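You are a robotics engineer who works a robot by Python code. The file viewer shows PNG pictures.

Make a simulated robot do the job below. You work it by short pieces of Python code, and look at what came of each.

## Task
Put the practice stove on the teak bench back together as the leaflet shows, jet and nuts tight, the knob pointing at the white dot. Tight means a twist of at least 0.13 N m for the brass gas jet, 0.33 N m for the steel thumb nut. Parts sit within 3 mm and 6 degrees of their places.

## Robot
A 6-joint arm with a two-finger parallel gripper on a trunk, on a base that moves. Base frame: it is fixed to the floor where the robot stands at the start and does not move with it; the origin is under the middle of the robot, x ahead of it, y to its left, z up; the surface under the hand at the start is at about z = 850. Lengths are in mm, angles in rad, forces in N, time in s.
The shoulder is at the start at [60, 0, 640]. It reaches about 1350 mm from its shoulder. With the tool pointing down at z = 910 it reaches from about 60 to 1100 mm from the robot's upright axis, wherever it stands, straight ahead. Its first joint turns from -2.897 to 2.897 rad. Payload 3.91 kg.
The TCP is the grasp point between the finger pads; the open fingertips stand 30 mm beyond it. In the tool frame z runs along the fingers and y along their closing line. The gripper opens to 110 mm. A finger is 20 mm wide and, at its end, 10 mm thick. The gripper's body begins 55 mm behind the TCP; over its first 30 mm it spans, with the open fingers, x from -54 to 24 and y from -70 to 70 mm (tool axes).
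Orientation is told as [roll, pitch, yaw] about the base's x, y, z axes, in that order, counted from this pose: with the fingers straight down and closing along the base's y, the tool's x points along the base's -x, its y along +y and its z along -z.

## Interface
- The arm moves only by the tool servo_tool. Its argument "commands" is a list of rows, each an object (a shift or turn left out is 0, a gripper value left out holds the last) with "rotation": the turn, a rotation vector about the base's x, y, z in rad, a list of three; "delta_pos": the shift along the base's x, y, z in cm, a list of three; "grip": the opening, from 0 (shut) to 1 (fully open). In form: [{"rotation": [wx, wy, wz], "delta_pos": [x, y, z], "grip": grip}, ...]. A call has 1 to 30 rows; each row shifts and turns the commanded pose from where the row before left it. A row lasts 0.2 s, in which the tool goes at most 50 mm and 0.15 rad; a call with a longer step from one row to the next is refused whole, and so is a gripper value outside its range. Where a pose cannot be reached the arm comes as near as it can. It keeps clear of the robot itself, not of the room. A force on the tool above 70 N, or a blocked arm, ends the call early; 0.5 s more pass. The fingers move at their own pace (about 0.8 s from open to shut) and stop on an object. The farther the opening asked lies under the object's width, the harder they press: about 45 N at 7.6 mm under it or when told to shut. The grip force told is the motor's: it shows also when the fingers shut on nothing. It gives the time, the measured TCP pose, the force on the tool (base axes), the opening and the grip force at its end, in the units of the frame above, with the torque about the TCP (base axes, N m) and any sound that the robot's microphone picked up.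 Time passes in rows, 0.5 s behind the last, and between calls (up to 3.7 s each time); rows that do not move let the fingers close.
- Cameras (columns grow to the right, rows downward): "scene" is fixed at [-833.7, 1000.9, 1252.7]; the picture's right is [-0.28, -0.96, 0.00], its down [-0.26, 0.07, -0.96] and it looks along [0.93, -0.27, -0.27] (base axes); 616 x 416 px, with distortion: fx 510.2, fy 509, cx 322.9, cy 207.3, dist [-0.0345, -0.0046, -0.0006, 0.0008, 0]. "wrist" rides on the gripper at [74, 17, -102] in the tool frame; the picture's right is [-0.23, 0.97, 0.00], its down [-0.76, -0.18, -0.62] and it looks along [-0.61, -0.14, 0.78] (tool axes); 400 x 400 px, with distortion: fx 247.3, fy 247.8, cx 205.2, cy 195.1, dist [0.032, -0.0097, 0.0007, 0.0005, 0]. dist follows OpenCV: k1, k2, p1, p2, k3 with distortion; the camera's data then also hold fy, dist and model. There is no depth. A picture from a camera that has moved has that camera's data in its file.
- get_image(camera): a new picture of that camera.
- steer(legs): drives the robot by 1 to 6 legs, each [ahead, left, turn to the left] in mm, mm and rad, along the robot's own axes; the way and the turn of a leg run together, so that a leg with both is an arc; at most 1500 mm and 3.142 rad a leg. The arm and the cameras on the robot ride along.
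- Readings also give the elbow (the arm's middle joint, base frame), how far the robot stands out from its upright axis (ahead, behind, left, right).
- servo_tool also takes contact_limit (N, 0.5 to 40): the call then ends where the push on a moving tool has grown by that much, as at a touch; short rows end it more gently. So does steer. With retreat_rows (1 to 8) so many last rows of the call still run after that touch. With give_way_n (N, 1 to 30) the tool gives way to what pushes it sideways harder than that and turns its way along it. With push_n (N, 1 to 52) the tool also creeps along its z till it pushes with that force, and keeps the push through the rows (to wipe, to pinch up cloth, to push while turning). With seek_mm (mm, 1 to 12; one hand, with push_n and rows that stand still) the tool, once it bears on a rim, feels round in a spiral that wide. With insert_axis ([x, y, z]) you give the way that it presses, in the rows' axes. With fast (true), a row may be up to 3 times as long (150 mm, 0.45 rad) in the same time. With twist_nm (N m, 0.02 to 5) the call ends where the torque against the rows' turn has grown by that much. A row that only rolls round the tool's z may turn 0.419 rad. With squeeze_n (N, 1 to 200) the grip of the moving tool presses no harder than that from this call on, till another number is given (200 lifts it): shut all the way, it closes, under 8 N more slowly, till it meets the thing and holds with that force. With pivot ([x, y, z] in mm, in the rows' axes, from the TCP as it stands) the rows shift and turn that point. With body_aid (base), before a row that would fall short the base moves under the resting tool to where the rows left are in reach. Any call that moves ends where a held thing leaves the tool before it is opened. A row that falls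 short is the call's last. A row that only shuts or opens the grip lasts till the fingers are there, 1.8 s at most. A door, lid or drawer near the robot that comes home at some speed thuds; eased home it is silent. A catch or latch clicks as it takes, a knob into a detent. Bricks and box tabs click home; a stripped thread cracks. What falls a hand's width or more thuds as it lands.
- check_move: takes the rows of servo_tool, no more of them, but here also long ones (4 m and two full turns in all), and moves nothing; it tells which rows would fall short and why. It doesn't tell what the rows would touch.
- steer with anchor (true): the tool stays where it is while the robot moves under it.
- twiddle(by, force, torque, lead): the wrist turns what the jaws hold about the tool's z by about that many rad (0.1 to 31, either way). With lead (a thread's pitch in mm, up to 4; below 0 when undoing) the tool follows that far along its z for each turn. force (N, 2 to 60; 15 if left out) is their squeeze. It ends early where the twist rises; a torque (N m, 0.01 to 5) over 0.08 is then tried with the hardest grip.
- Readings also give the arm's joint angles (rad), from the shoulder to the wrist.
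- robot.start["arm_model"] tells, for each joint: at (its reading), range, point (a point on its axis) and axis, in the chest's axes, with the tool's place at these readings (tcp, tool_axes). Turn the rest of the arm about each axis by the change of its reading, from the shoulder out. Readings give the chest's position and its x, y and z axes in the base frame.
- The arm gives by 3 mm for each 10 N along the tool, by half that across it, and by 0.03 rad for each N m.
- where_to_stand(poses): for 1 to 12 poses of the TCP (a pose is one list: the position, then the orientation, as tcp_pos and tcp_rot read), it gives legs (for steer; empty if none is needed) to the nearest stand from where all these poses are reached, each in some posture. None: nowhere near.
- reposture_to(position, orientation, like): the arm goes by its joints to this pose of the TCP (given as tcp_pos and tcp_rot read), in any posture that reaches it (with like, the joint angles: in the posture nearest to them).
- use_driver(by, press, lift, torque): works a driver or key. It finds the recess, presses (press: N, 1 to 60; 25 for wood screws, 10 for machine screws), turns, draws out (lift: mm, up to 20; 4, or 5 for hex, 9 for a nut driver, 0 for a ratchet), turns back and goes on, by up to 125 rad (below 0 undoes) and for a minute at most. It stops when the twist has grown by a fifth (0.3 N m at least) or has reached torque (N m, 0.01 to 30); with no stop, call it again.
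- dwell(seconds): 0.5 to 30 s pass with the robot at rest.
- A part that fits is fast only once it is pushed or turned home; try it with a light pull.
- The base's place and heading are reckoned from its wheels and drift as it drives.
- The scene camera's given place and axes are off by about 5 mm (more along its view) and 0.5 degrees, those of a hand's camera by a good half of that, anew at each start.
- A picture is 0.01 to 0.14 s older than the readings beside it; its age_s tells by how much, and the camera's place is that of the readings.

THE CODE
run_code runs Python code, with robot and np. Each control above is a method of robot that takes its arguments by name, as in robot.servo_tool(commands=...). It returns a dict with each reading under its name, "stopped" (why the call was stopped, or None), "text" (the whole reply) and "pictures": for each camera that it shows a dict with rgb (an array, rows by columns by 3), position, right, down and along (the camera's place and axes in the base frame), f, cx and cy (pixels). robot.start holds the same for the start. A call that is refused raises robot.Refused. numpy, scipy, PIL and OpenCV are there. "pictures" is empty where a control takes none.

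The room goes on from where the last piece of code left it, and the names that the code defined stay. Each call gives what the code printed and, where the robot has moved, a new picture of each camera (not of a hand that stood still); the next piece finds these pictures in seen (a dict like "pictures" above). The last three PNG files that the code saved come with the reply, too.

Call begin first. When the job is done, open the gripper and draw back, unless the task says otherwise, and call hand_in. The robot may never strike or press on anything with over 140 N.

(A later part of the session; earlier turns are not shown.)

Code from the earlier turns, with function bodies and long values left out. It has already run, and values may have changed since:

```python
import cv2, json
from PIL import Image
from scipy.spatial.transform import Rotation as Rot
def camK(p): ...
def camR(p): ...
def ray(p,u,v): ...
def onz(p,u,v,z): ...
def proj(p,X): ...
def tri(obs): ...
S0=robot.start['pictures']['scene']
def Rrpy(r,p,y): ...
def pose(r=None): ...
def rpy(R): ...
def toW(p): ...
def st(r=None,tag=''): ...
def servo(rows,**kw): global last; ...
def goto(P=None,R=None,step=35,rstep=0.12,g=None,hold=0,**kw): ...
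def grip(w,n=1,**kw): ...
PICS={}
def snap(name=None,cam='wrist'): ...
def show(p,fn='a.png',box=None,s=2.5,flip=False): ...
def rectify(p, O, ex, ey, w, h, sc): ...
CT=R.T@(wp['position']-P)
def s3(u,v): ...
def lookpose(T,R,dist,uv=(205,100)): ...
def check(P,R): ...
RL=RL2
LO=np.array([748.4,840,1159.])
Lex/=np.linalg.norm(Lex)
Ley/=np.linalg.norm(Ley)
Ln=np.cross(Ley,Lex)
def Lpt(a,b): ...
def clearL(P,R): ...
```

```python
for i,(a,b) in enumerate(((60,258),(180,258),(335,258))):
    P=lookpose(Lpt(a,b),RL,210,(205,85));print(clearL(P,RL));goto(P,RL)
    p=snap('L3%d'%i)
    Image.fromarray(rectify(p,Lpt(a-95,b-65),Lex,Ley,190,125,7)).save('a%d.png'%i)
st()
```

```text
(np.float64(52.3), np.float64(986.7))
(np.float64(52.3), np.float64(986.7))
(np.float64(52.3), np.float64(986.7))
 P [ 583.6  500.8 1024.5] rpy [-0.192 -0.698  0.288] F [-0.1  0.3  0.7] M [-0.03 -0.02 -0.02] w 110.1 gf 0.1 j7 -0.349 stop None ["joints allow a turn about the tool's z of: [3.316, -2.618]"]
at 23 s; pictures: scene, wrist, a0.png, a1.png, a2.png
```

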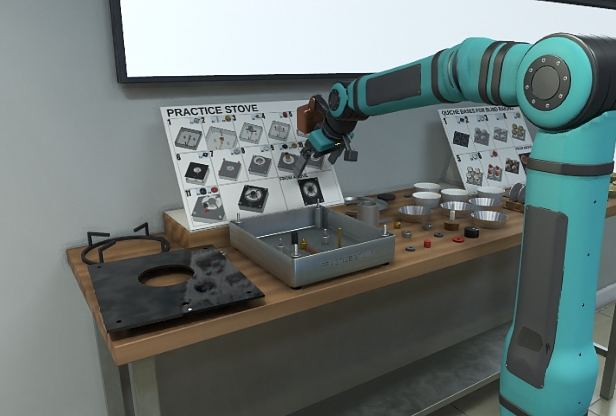

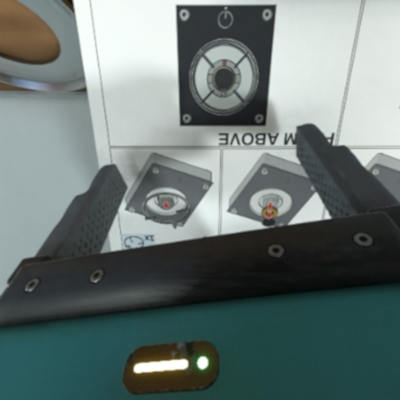

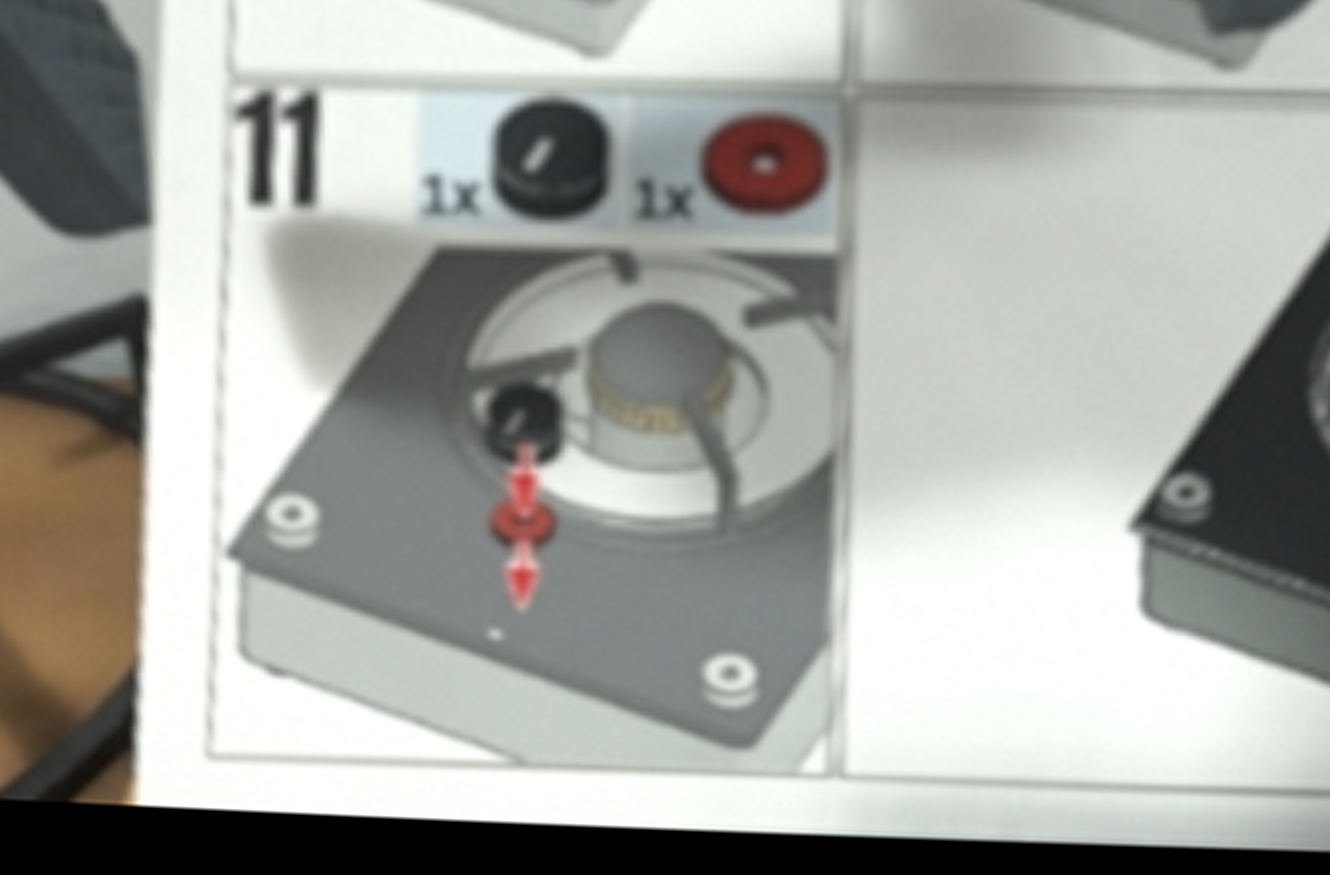

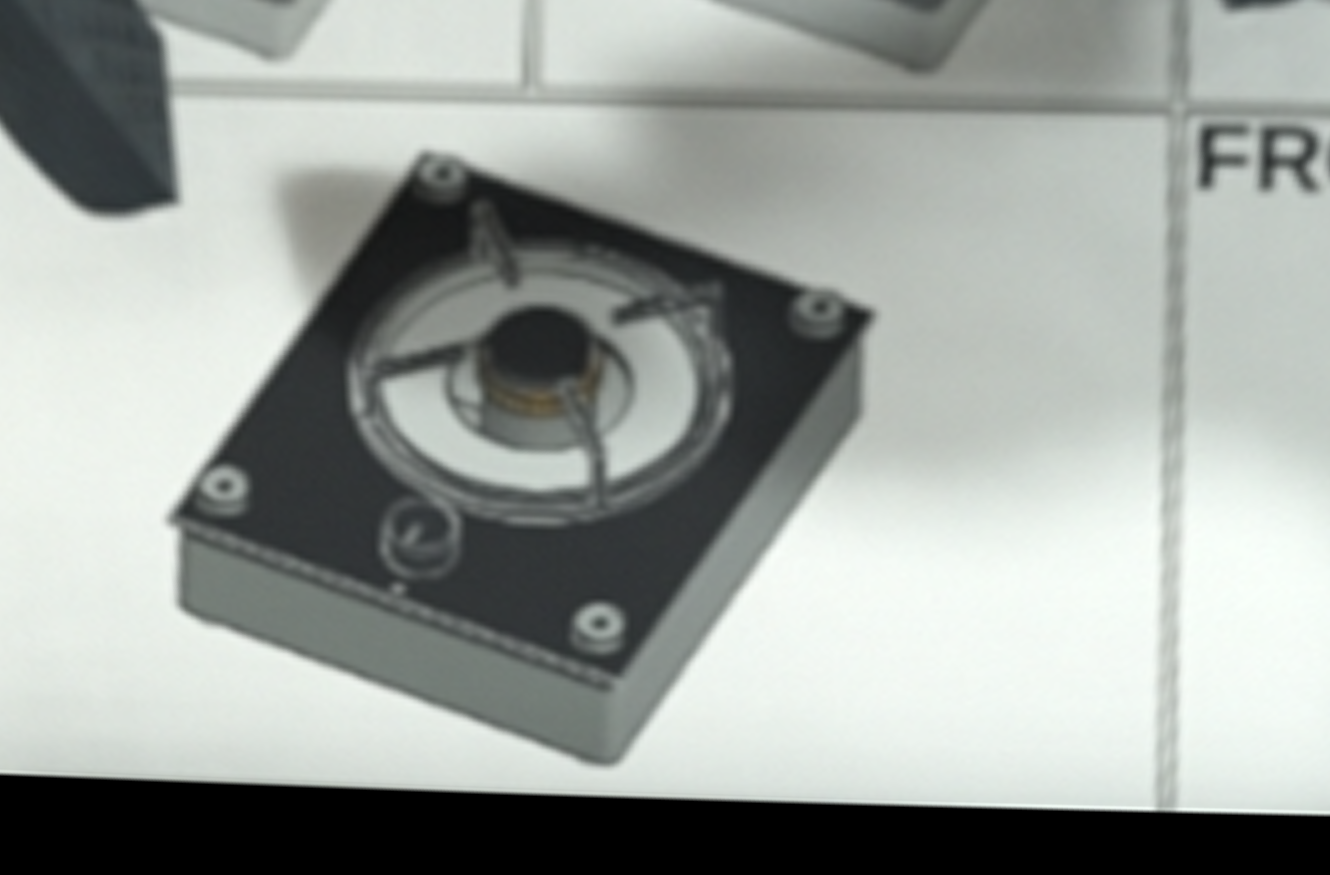

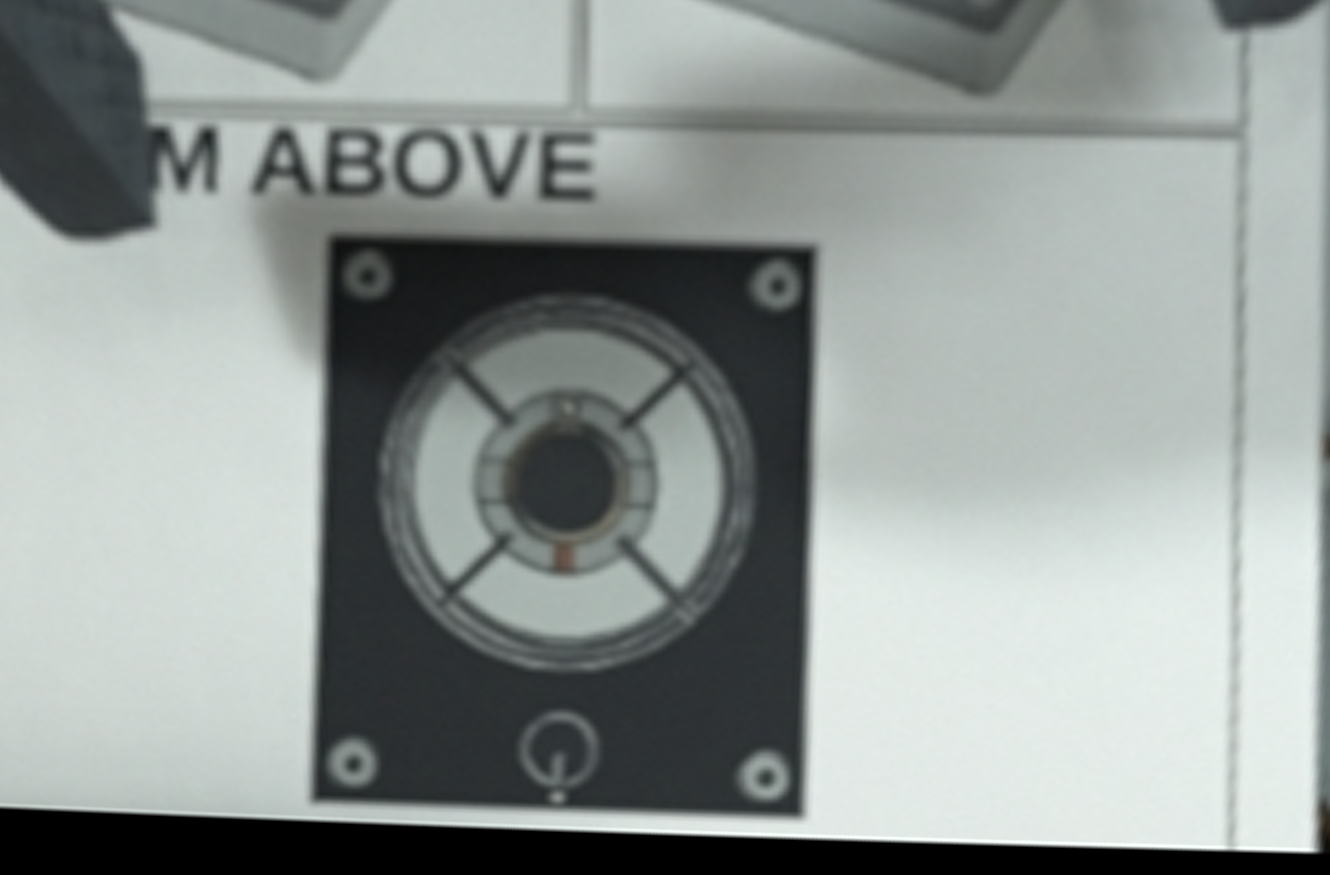

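```python
RV=Rrpy(0,0.25,0)@Rot.from_rotvec([0,0,-0.22]).as_matrix()
goto((480,500,1120),Rrpy(0,0,0))
def topview(p,c,w,h,sc,z=850):
    # picture with +d up and +s left
    return rectify(p,(c[0]+h/2,c[1]+w/2,z),(0,-1,0),(-1,0,0),w,h,sc)
def grid(im,c,w,h,sc,step=50):
    im=im.copy()
    for d in np.arange(np.ceil((c[0]-h/2)/step)*step,c[0]+h/2,step):
        y=int(round((c[0]+h/2-d)*sc));cv2.line(im,(0,y),(14,y),(0,255,255),1);cv2.putText(im,'%d'%d,(16,y+4),0,0.45,(0,255,255),1)
    for s in np.arange(np.ceil((c[1]-w/2)/step)*step,c[1]+w/2,step):
        x=int(round((c[1]+w/2-s)*sc));cv2.line(im,(x,0),(x,14),(0,255,255),1);cv2.putText(im,'%d'%s,(x-14,28),0,0.45,(0,255,255),1)
    return im
def tv(p,c,w,h,sc,z=850,fn='a.png',step=50): Image.fromarray(grid(topview(p,c,w,h,sc,z),c,w,h,sc,step)).save(fn)
for i,c in enumerate(((400,330),(600,270))):
    P=lookpose((c[0],c[1],850),RV,400,(205,100));print(P);goto(P,RV)
    p=snap('V%d'%i);tv(p,c,560,400,2.4,fn='a%d.png'%i)
st()
```

```text
[ 427.609  329.865 1131.924]
[ 627.609  269.865 1131.924]
 P [ 603.   277.5 1130.5] rpy [0.049 0.241 0.224] F [ 1.1 -0.3  0.9] M [0.   0.   0.01] w 110.1 gf 0.0 j7 -0.595 stop None ['out of reach, approached as far as the arm can: row 6 (row 6: joint 5 at its end (1 is at the shoulder); short by 25.0 mm and 0.0 rad)', "joints allow a turn about the tool's z of: [2.967, -1.745]"]
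at 28 s; pictures: scene, wrist, a0.png, a1.png
```

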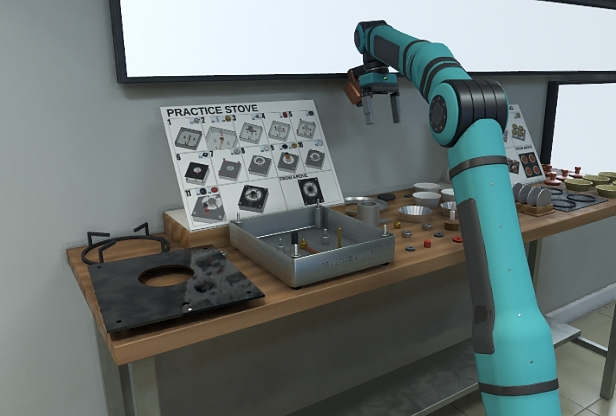

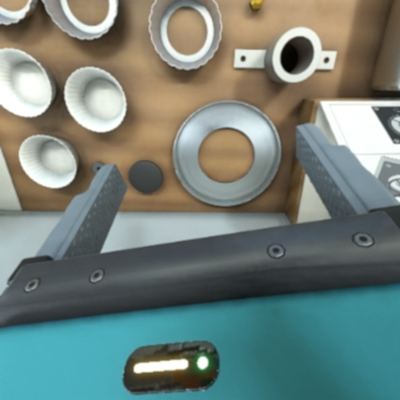

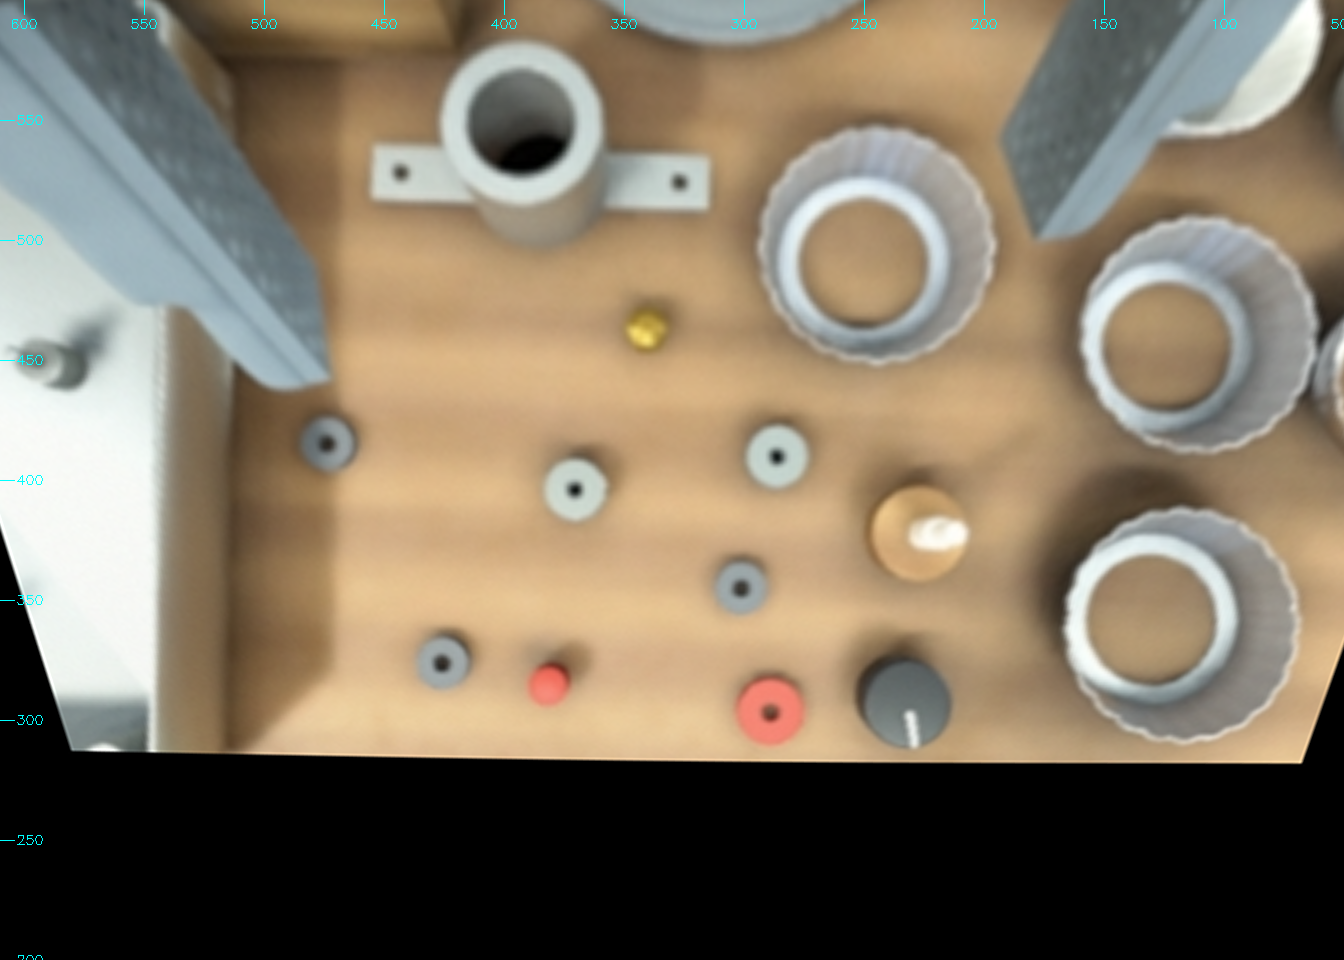

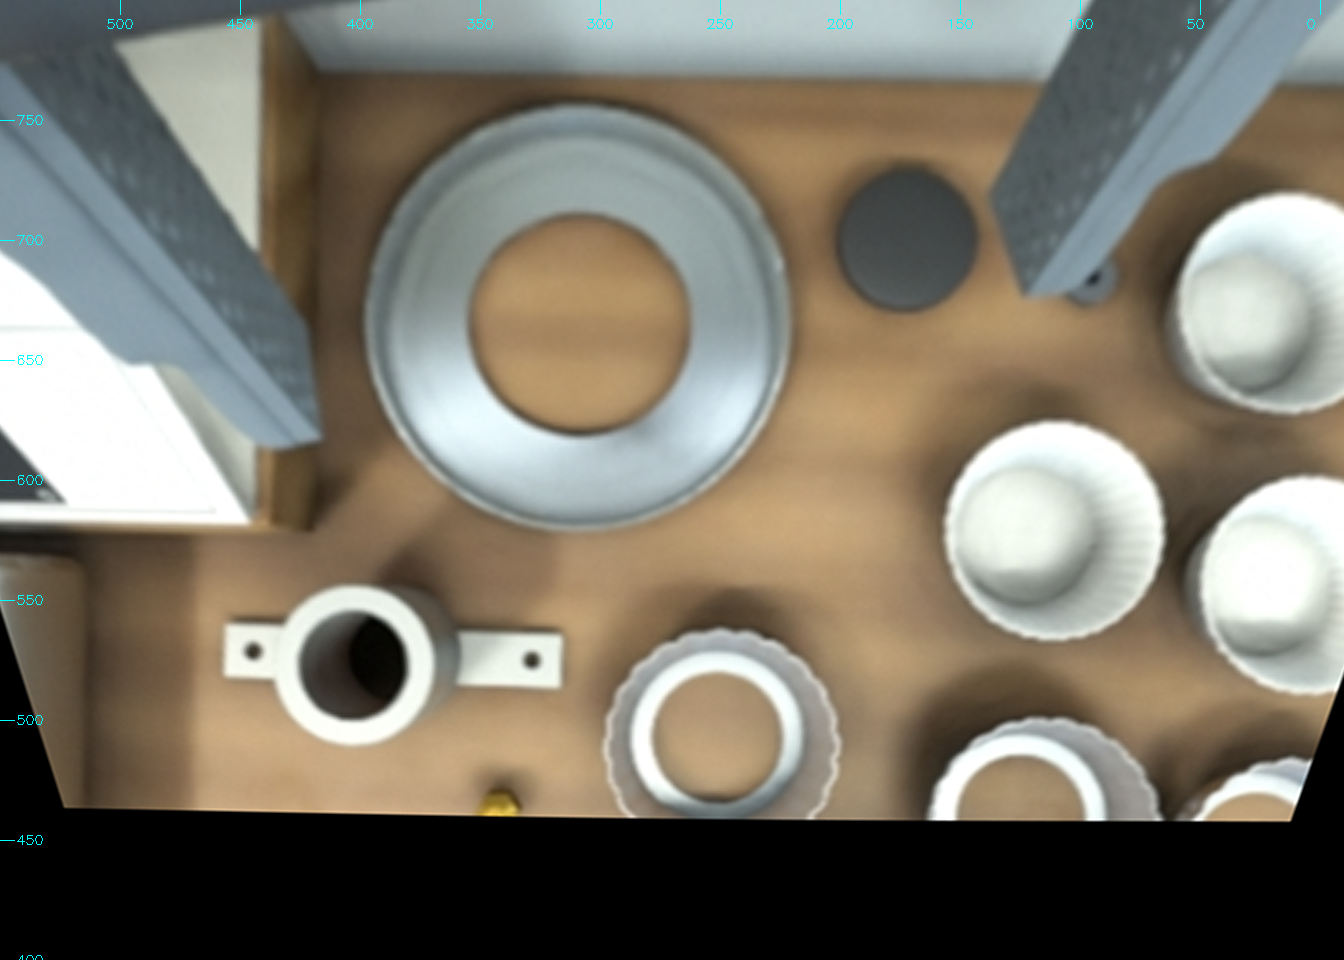

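```python
RV=Rrpy(0,0.1,0)@Rot.from_rotvec([0,0,-0.22]).as_matrix()
goto((450,400,1150),RV)
for i,c in enumerate(((420,640),(420,950),(640,1000))):
    P=lookpose((c[0],c[1],850),RV,430,(205,90));print(P);goto(P,RV)
    p=snap('V%d'%(i+2));tv(p,c,560,400,2.4,fn='a%d.png'%i)
st()
```

```text
[ 413.731  639.783 1165.035]
[ 413.731  949.783 1165.035]
[ 633.731  999.783 1165.035]
 P [ 590.5  990.6 1164.1] rpy [0.025 0.089 0.224] F [-0.5 -0.6  0.2] M [ 0.01 -0.01  0.02] w 110.1 gf 0.2 j7 0.361 stop None ['out of reach, approached as far as the arm can: row 6 (row 6: joint 5 at its end (1 is at the shoulder); short by 12.0 mm and 0.0 rad)', "joints allow a turn about the tool's z of: [1.92, -2.618]"]
at 37 s; pictures: scene, wrist, a0.png, a1.png, a2.png
```

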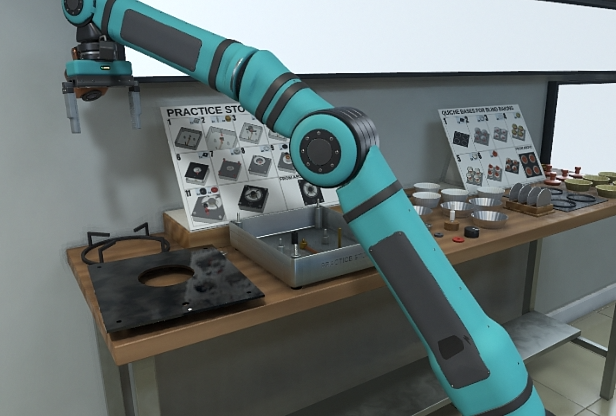

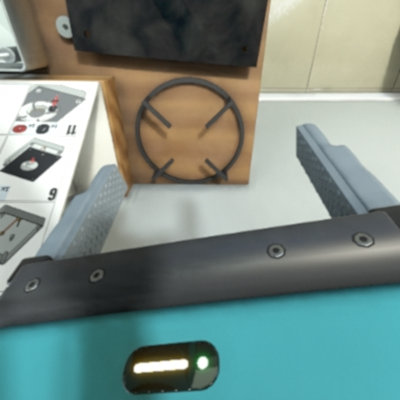

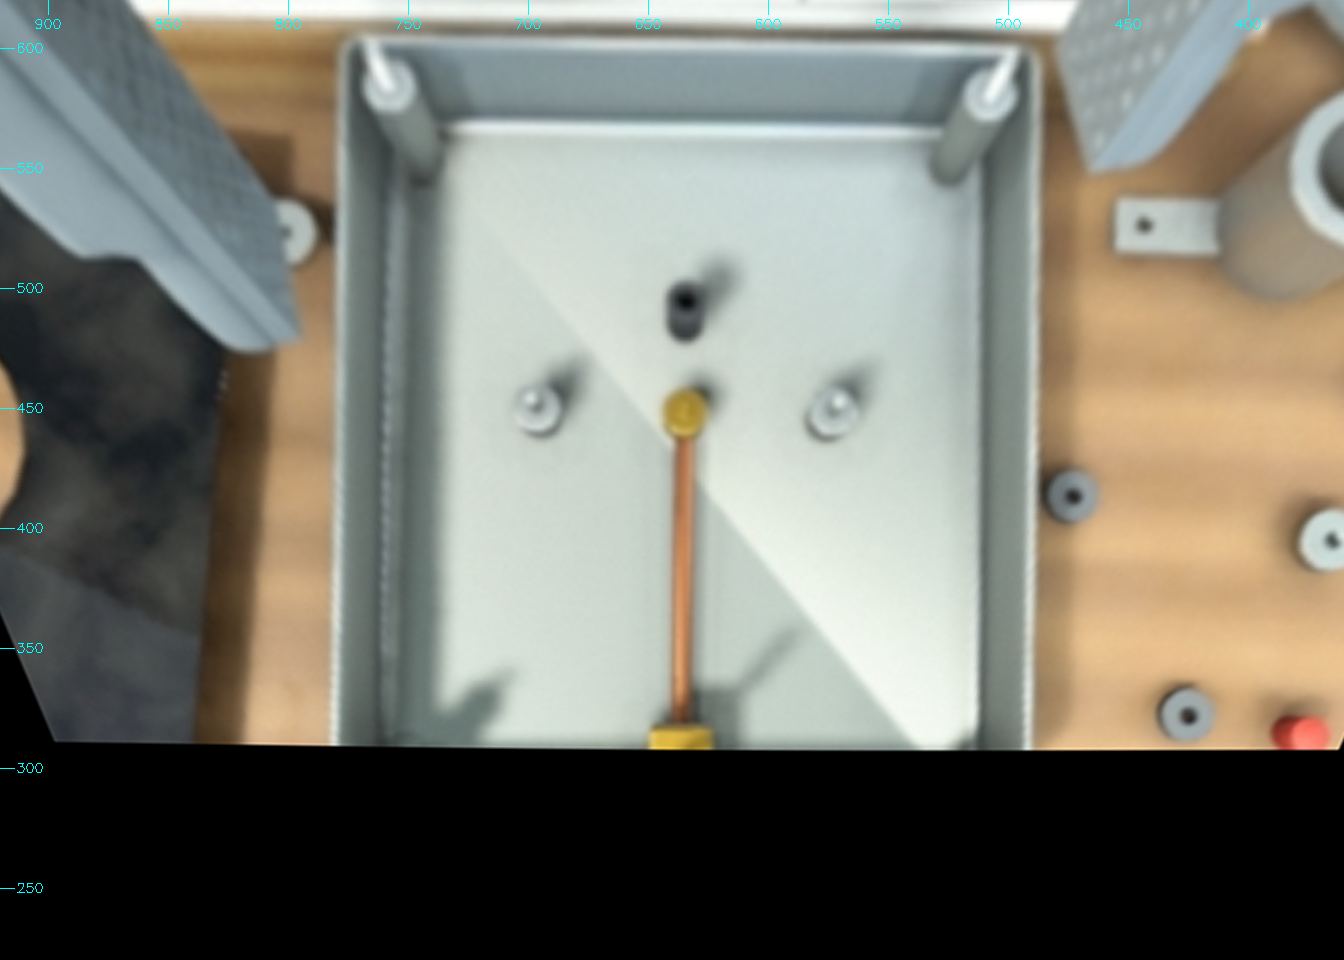

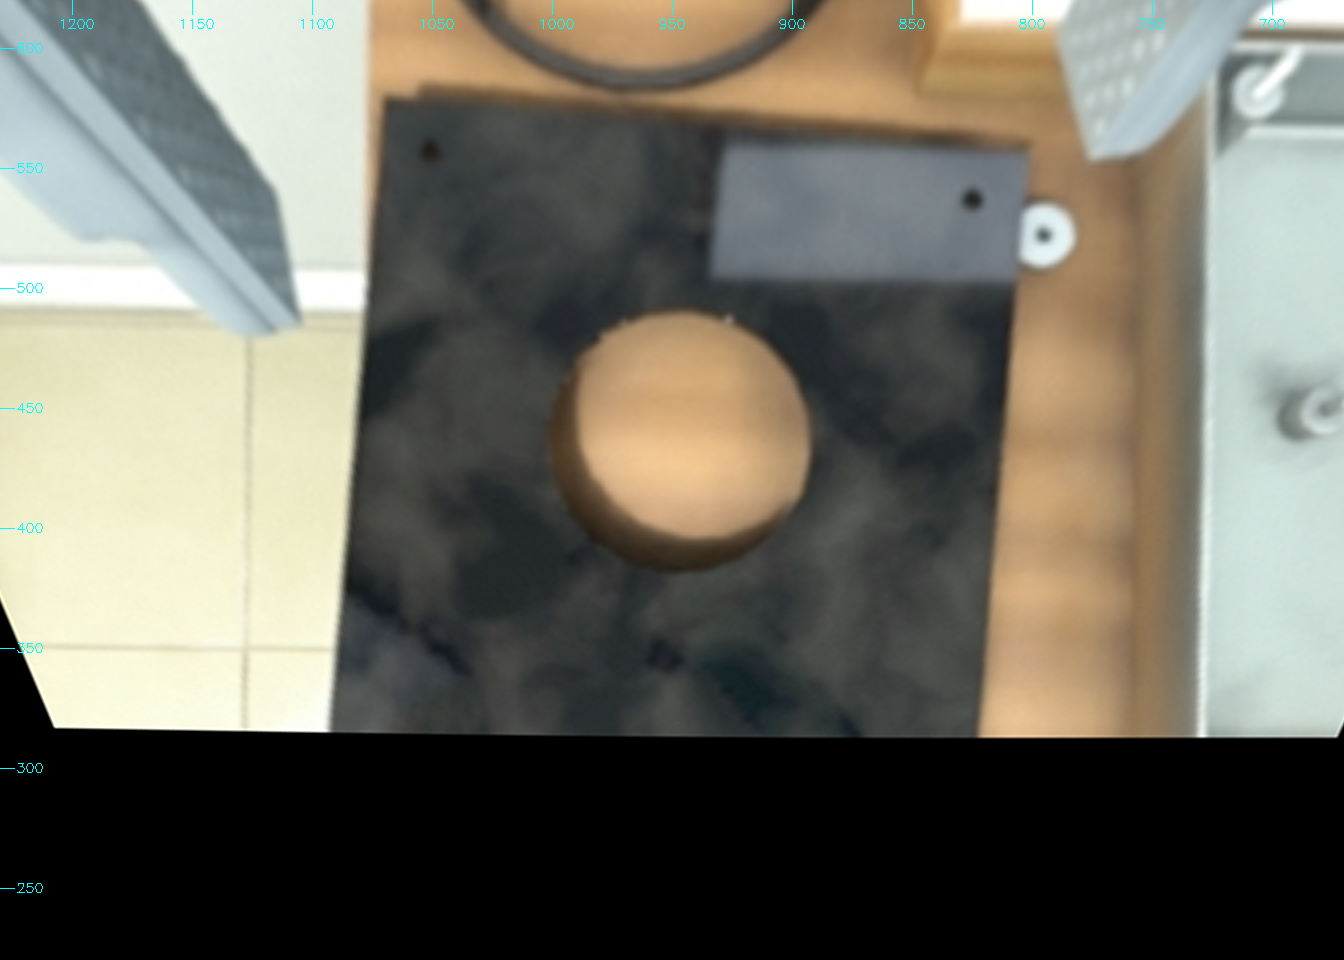

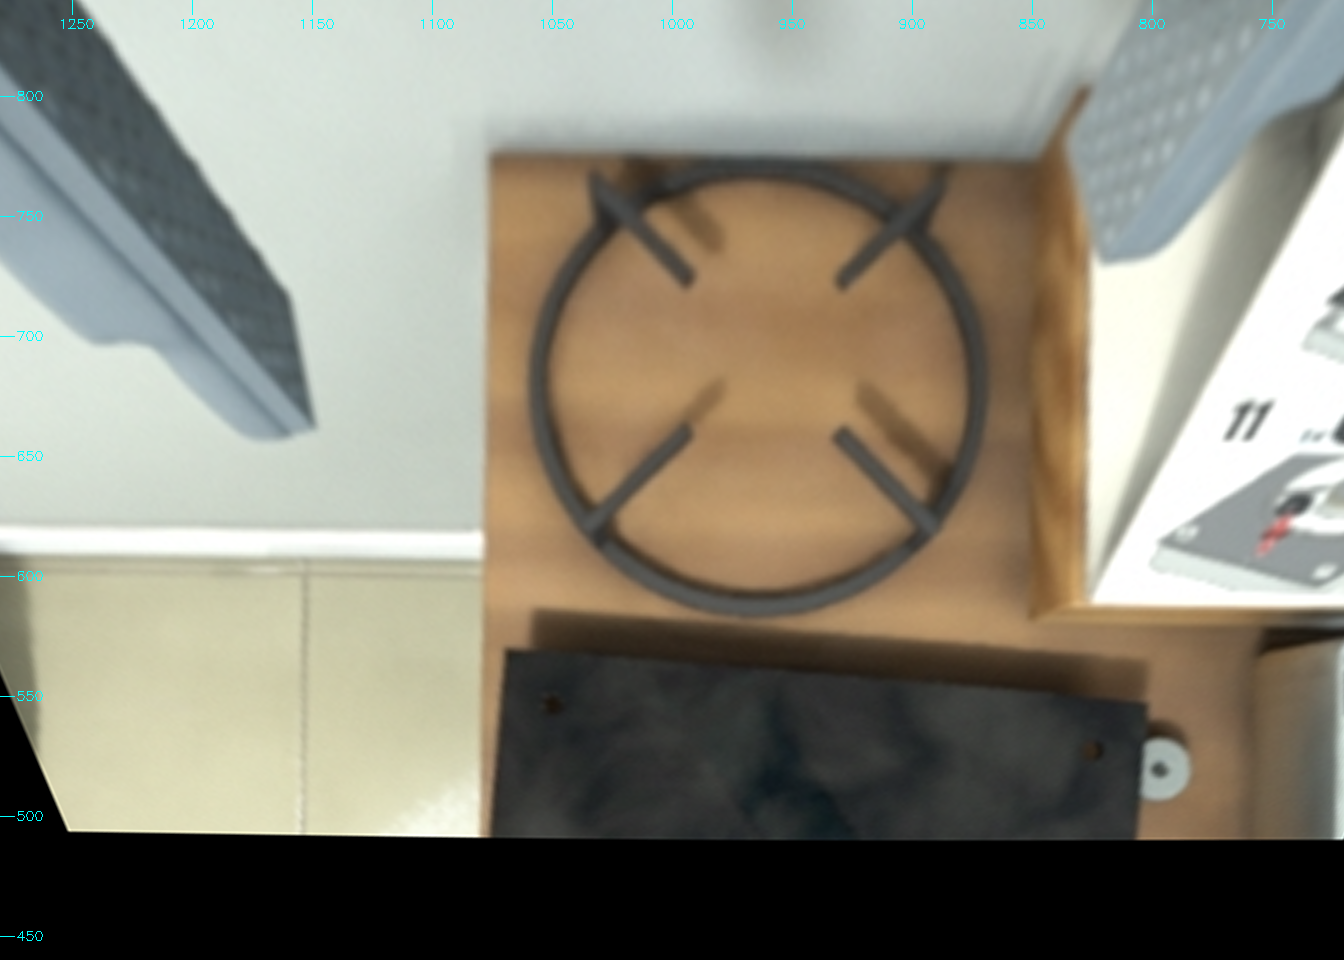

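```python
RV=Rrpy(0,0.0,0)@Rot.from_rotvec([0,0,-0.22]).as_matrix()
goto((450,950,1180),RV)
for i,c in enumerate(((340,850),(360,-50),(620,-50))):
    P=lookpose((c[0],c[1],850),RV,480,(205,70));print(P,check(P,RV));goto(P,RV,step=45)
    p=snap('V%d'%(i+5));tv(p,(c[0]+50,c[1]),700,450,2,fn='a%d.png'%i)
st()
```

```text
[ 319.949  849.546 1218.494] every row is in reach
[ 339.949  -50.454 1218.494] every row is in reach
[ 599.949  -50.454 1218.494] would fall short: row 1 (row 1: joint 5 at its end (1 is at the shoulder); short by 182.0 mm and 0.0 rad; no clear posture reaches the last pose from here; it does with the base 141.0 mm ahead and -141.0 to the left; with body_aid the robot looks for a place from which the rows are in reach)
 P [ 426.1  -50.8 1214.8] rpy [-0.005 -0.004  0.223] F [ 1.1 -0.5  0.1] M [-0.01  0.03  0.01] w 110.1 gf 0.0 j7 -1.077 stop None ['out of reach, approached as far as the arm can: row 3 (row 3: joint 5 at its end (1 is at the shoulder); short by 43.0 mm and 0.0 rad)', "joints allow a turn about the tool's z of: [3.316, -1.222]"]
at 47 s; pictures: scene, wrist, a0.png, a1.png, a2.png
```

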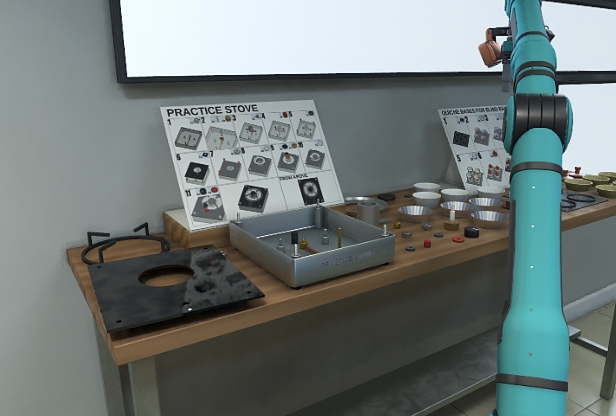

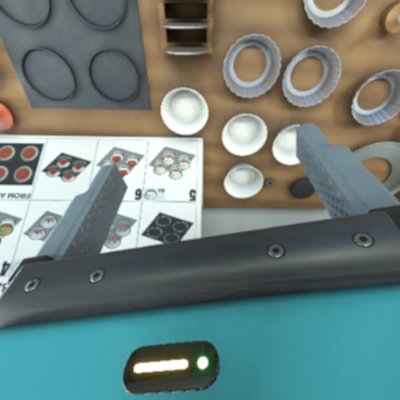

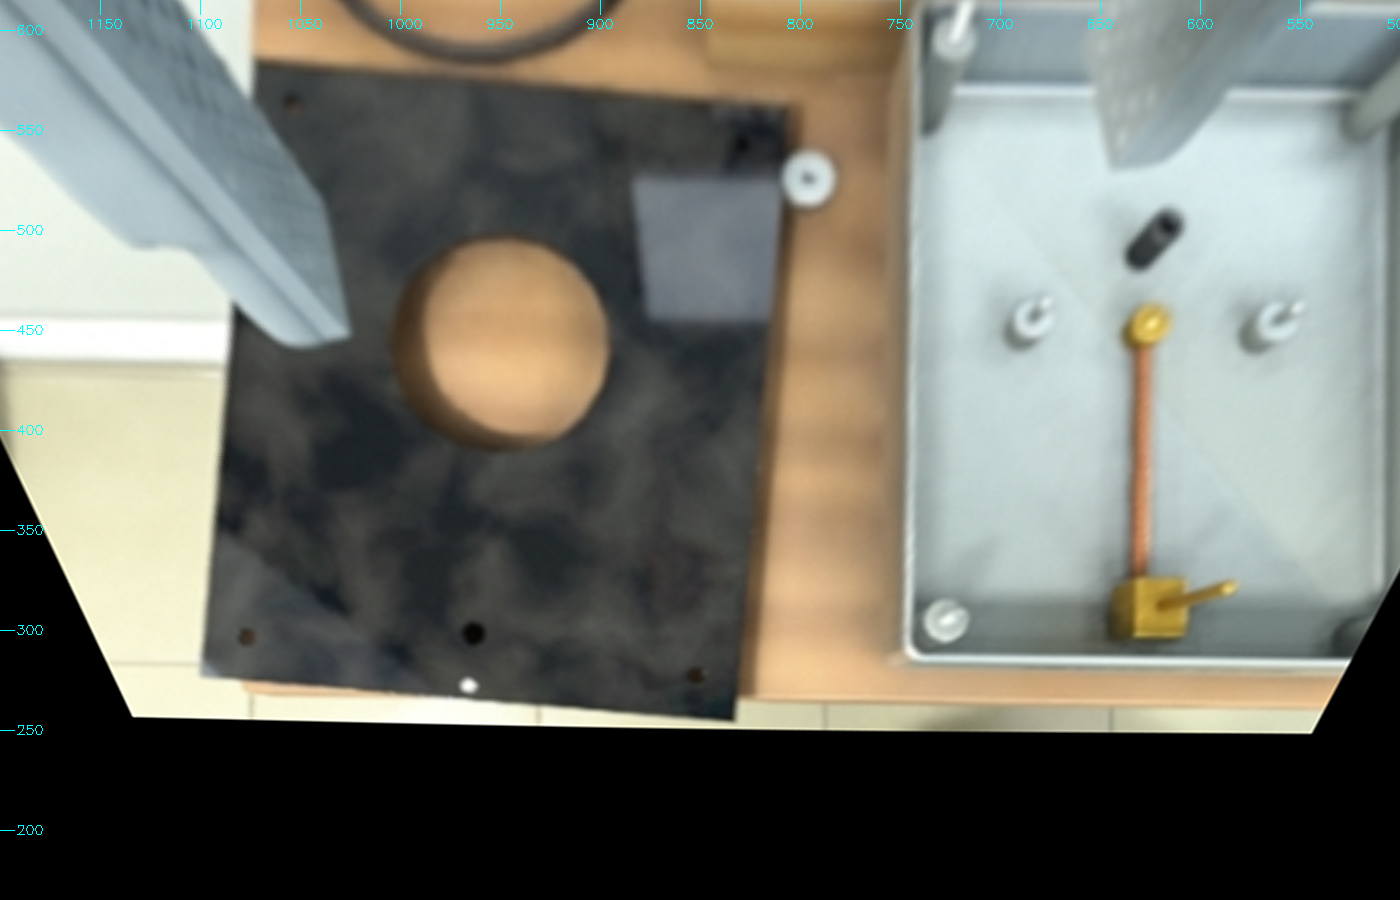

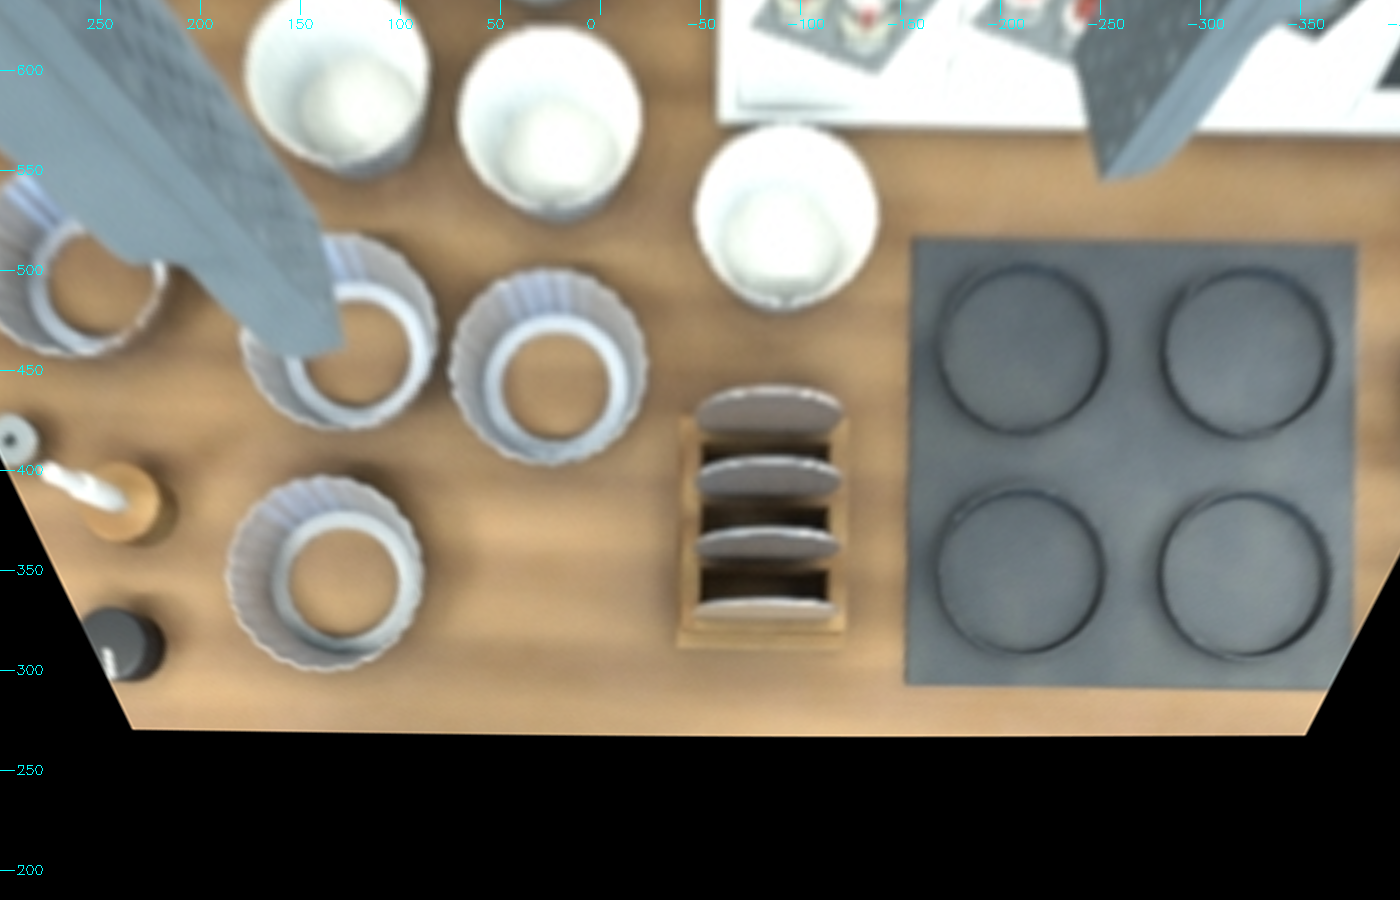

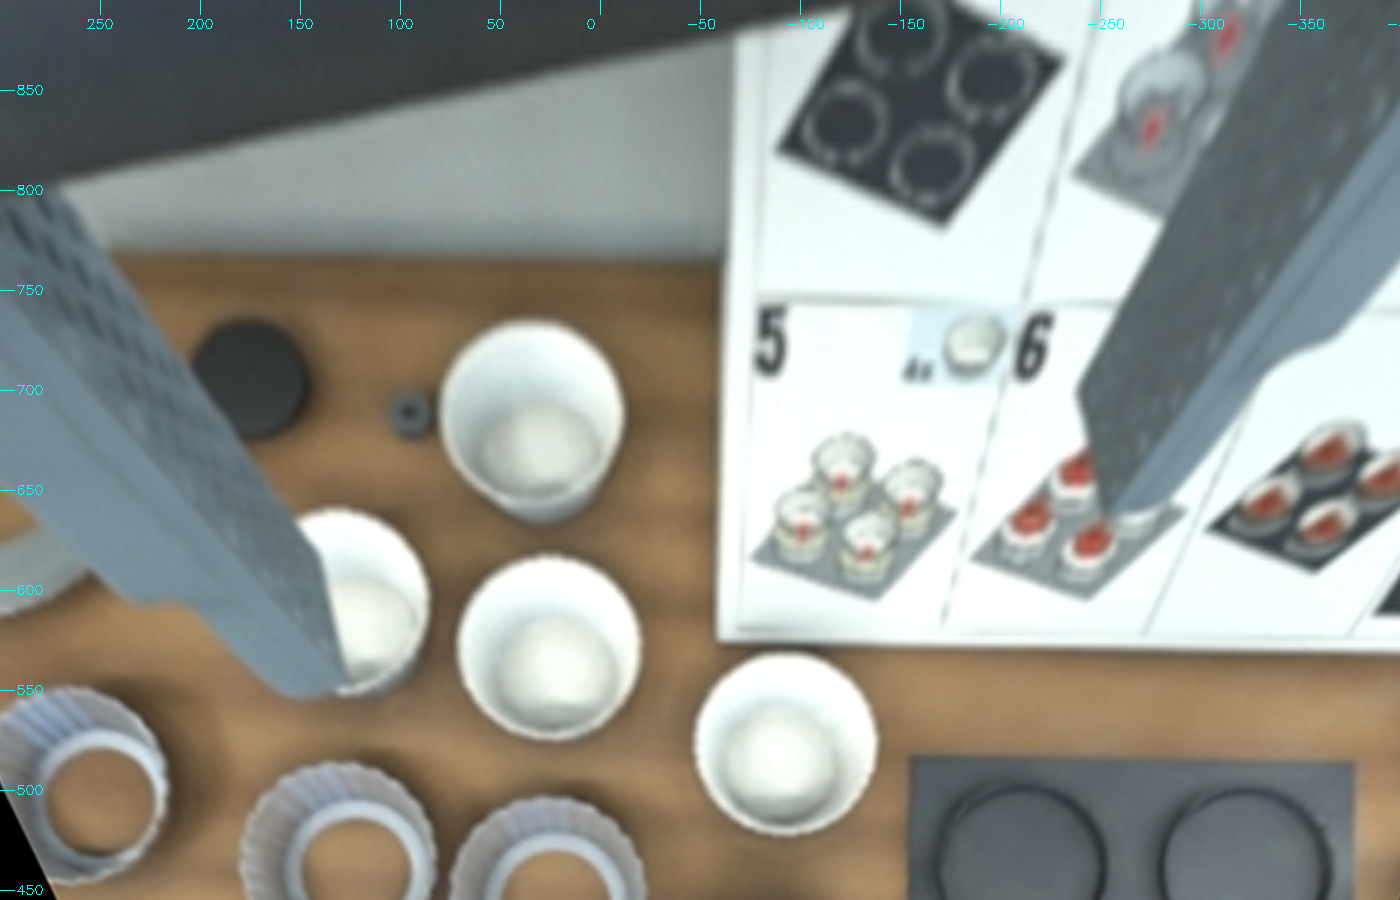

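```python
goto((330,500,1150),Rrpy(0,0,0),step=45)
goto((200,940,1100),Rrpy(0,-0.5,0),step=45)
RU=Rrpy(0,-1.1,0)@Rot.from_rotvec([0,0,-0.22]).as_matrix()
C=np.array([70,950,868.]);P=C-RU@CT;print(P,check(P,RU))
```

```text
[195.448 948.754 890.476] every row is in reach
at 54 s; pictures: scene, wrist
```

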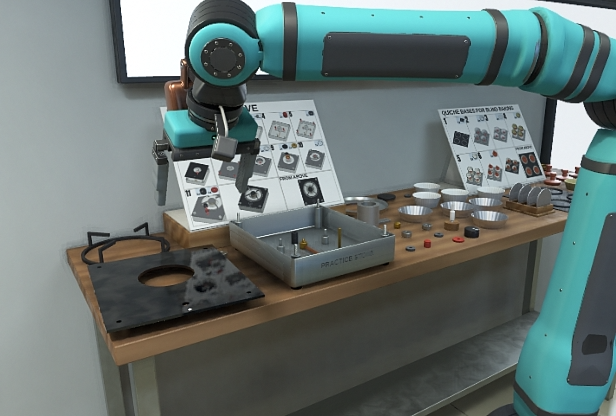

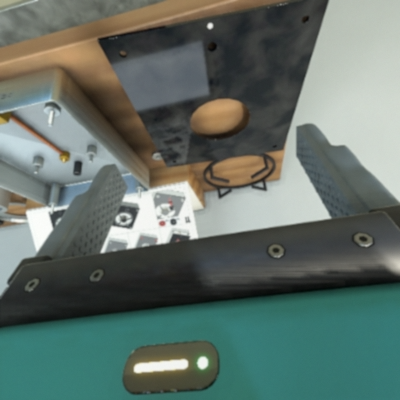

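```python
goto(P+[-10,0,80],RU);goto(P+[-5,0,0],RU);st()
p=snap('U0');show(p,box=(80,20,340,170),s=5,flip=True)
```

```text
P [191.6 947.3 888.3] rpy [-0.412 -1.058  0.466] F [-0.1 -0.4 -0.6] M [0.03 0.04 0.  ] w 110.1 gf 0.1 j7 1.77 stop None ["joints allow a turn about the tool's z of: [1.222, -4.712]"]
at 57 s; pictures: scene, wrist, a.png
```

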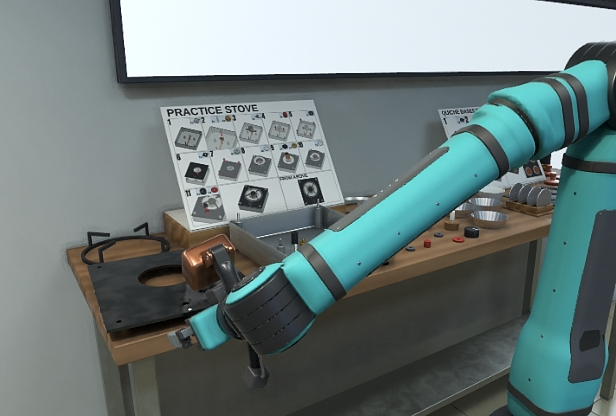

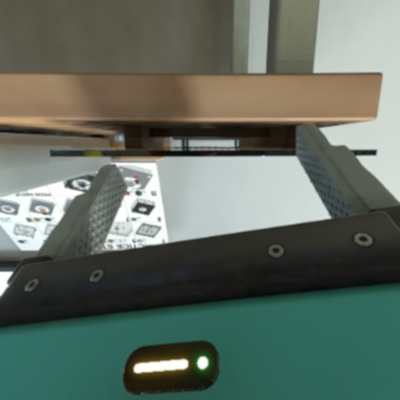

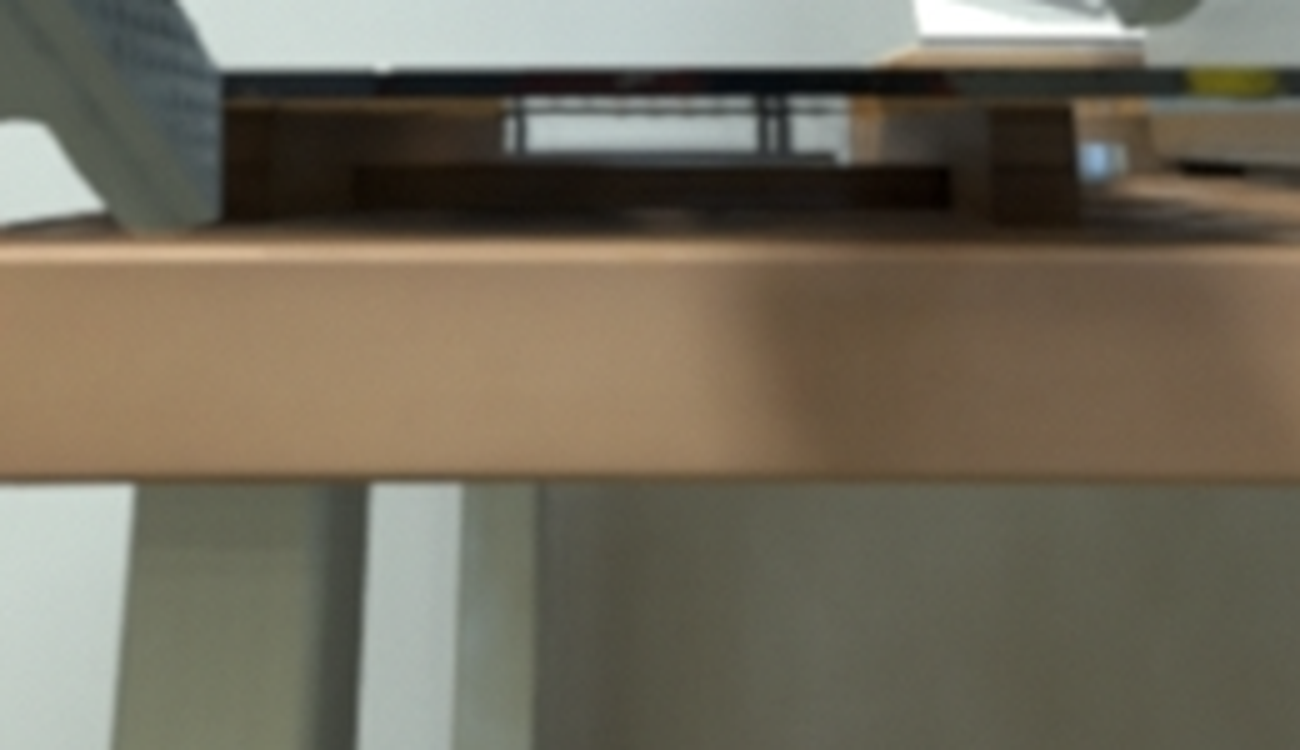

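```python
im=(255*(p['rgb']/255.)**0.45).astype(np.uint8);show(im,'a0.png',box=(60,105,320,165),s=6,flip=True)
show(S0,'a1.png',box=(470,140,616,250),s=9)
show(S0,'a2.png',box=(330,170,490,270),s=9)
goto(P+[-10,0,150],RU);goto((250,800,1150),Rrpy(0,-0.2,0.2))
```

```text
at 61 s; pictures: scene, wrist, a0.png, a1.png, a2.png
```

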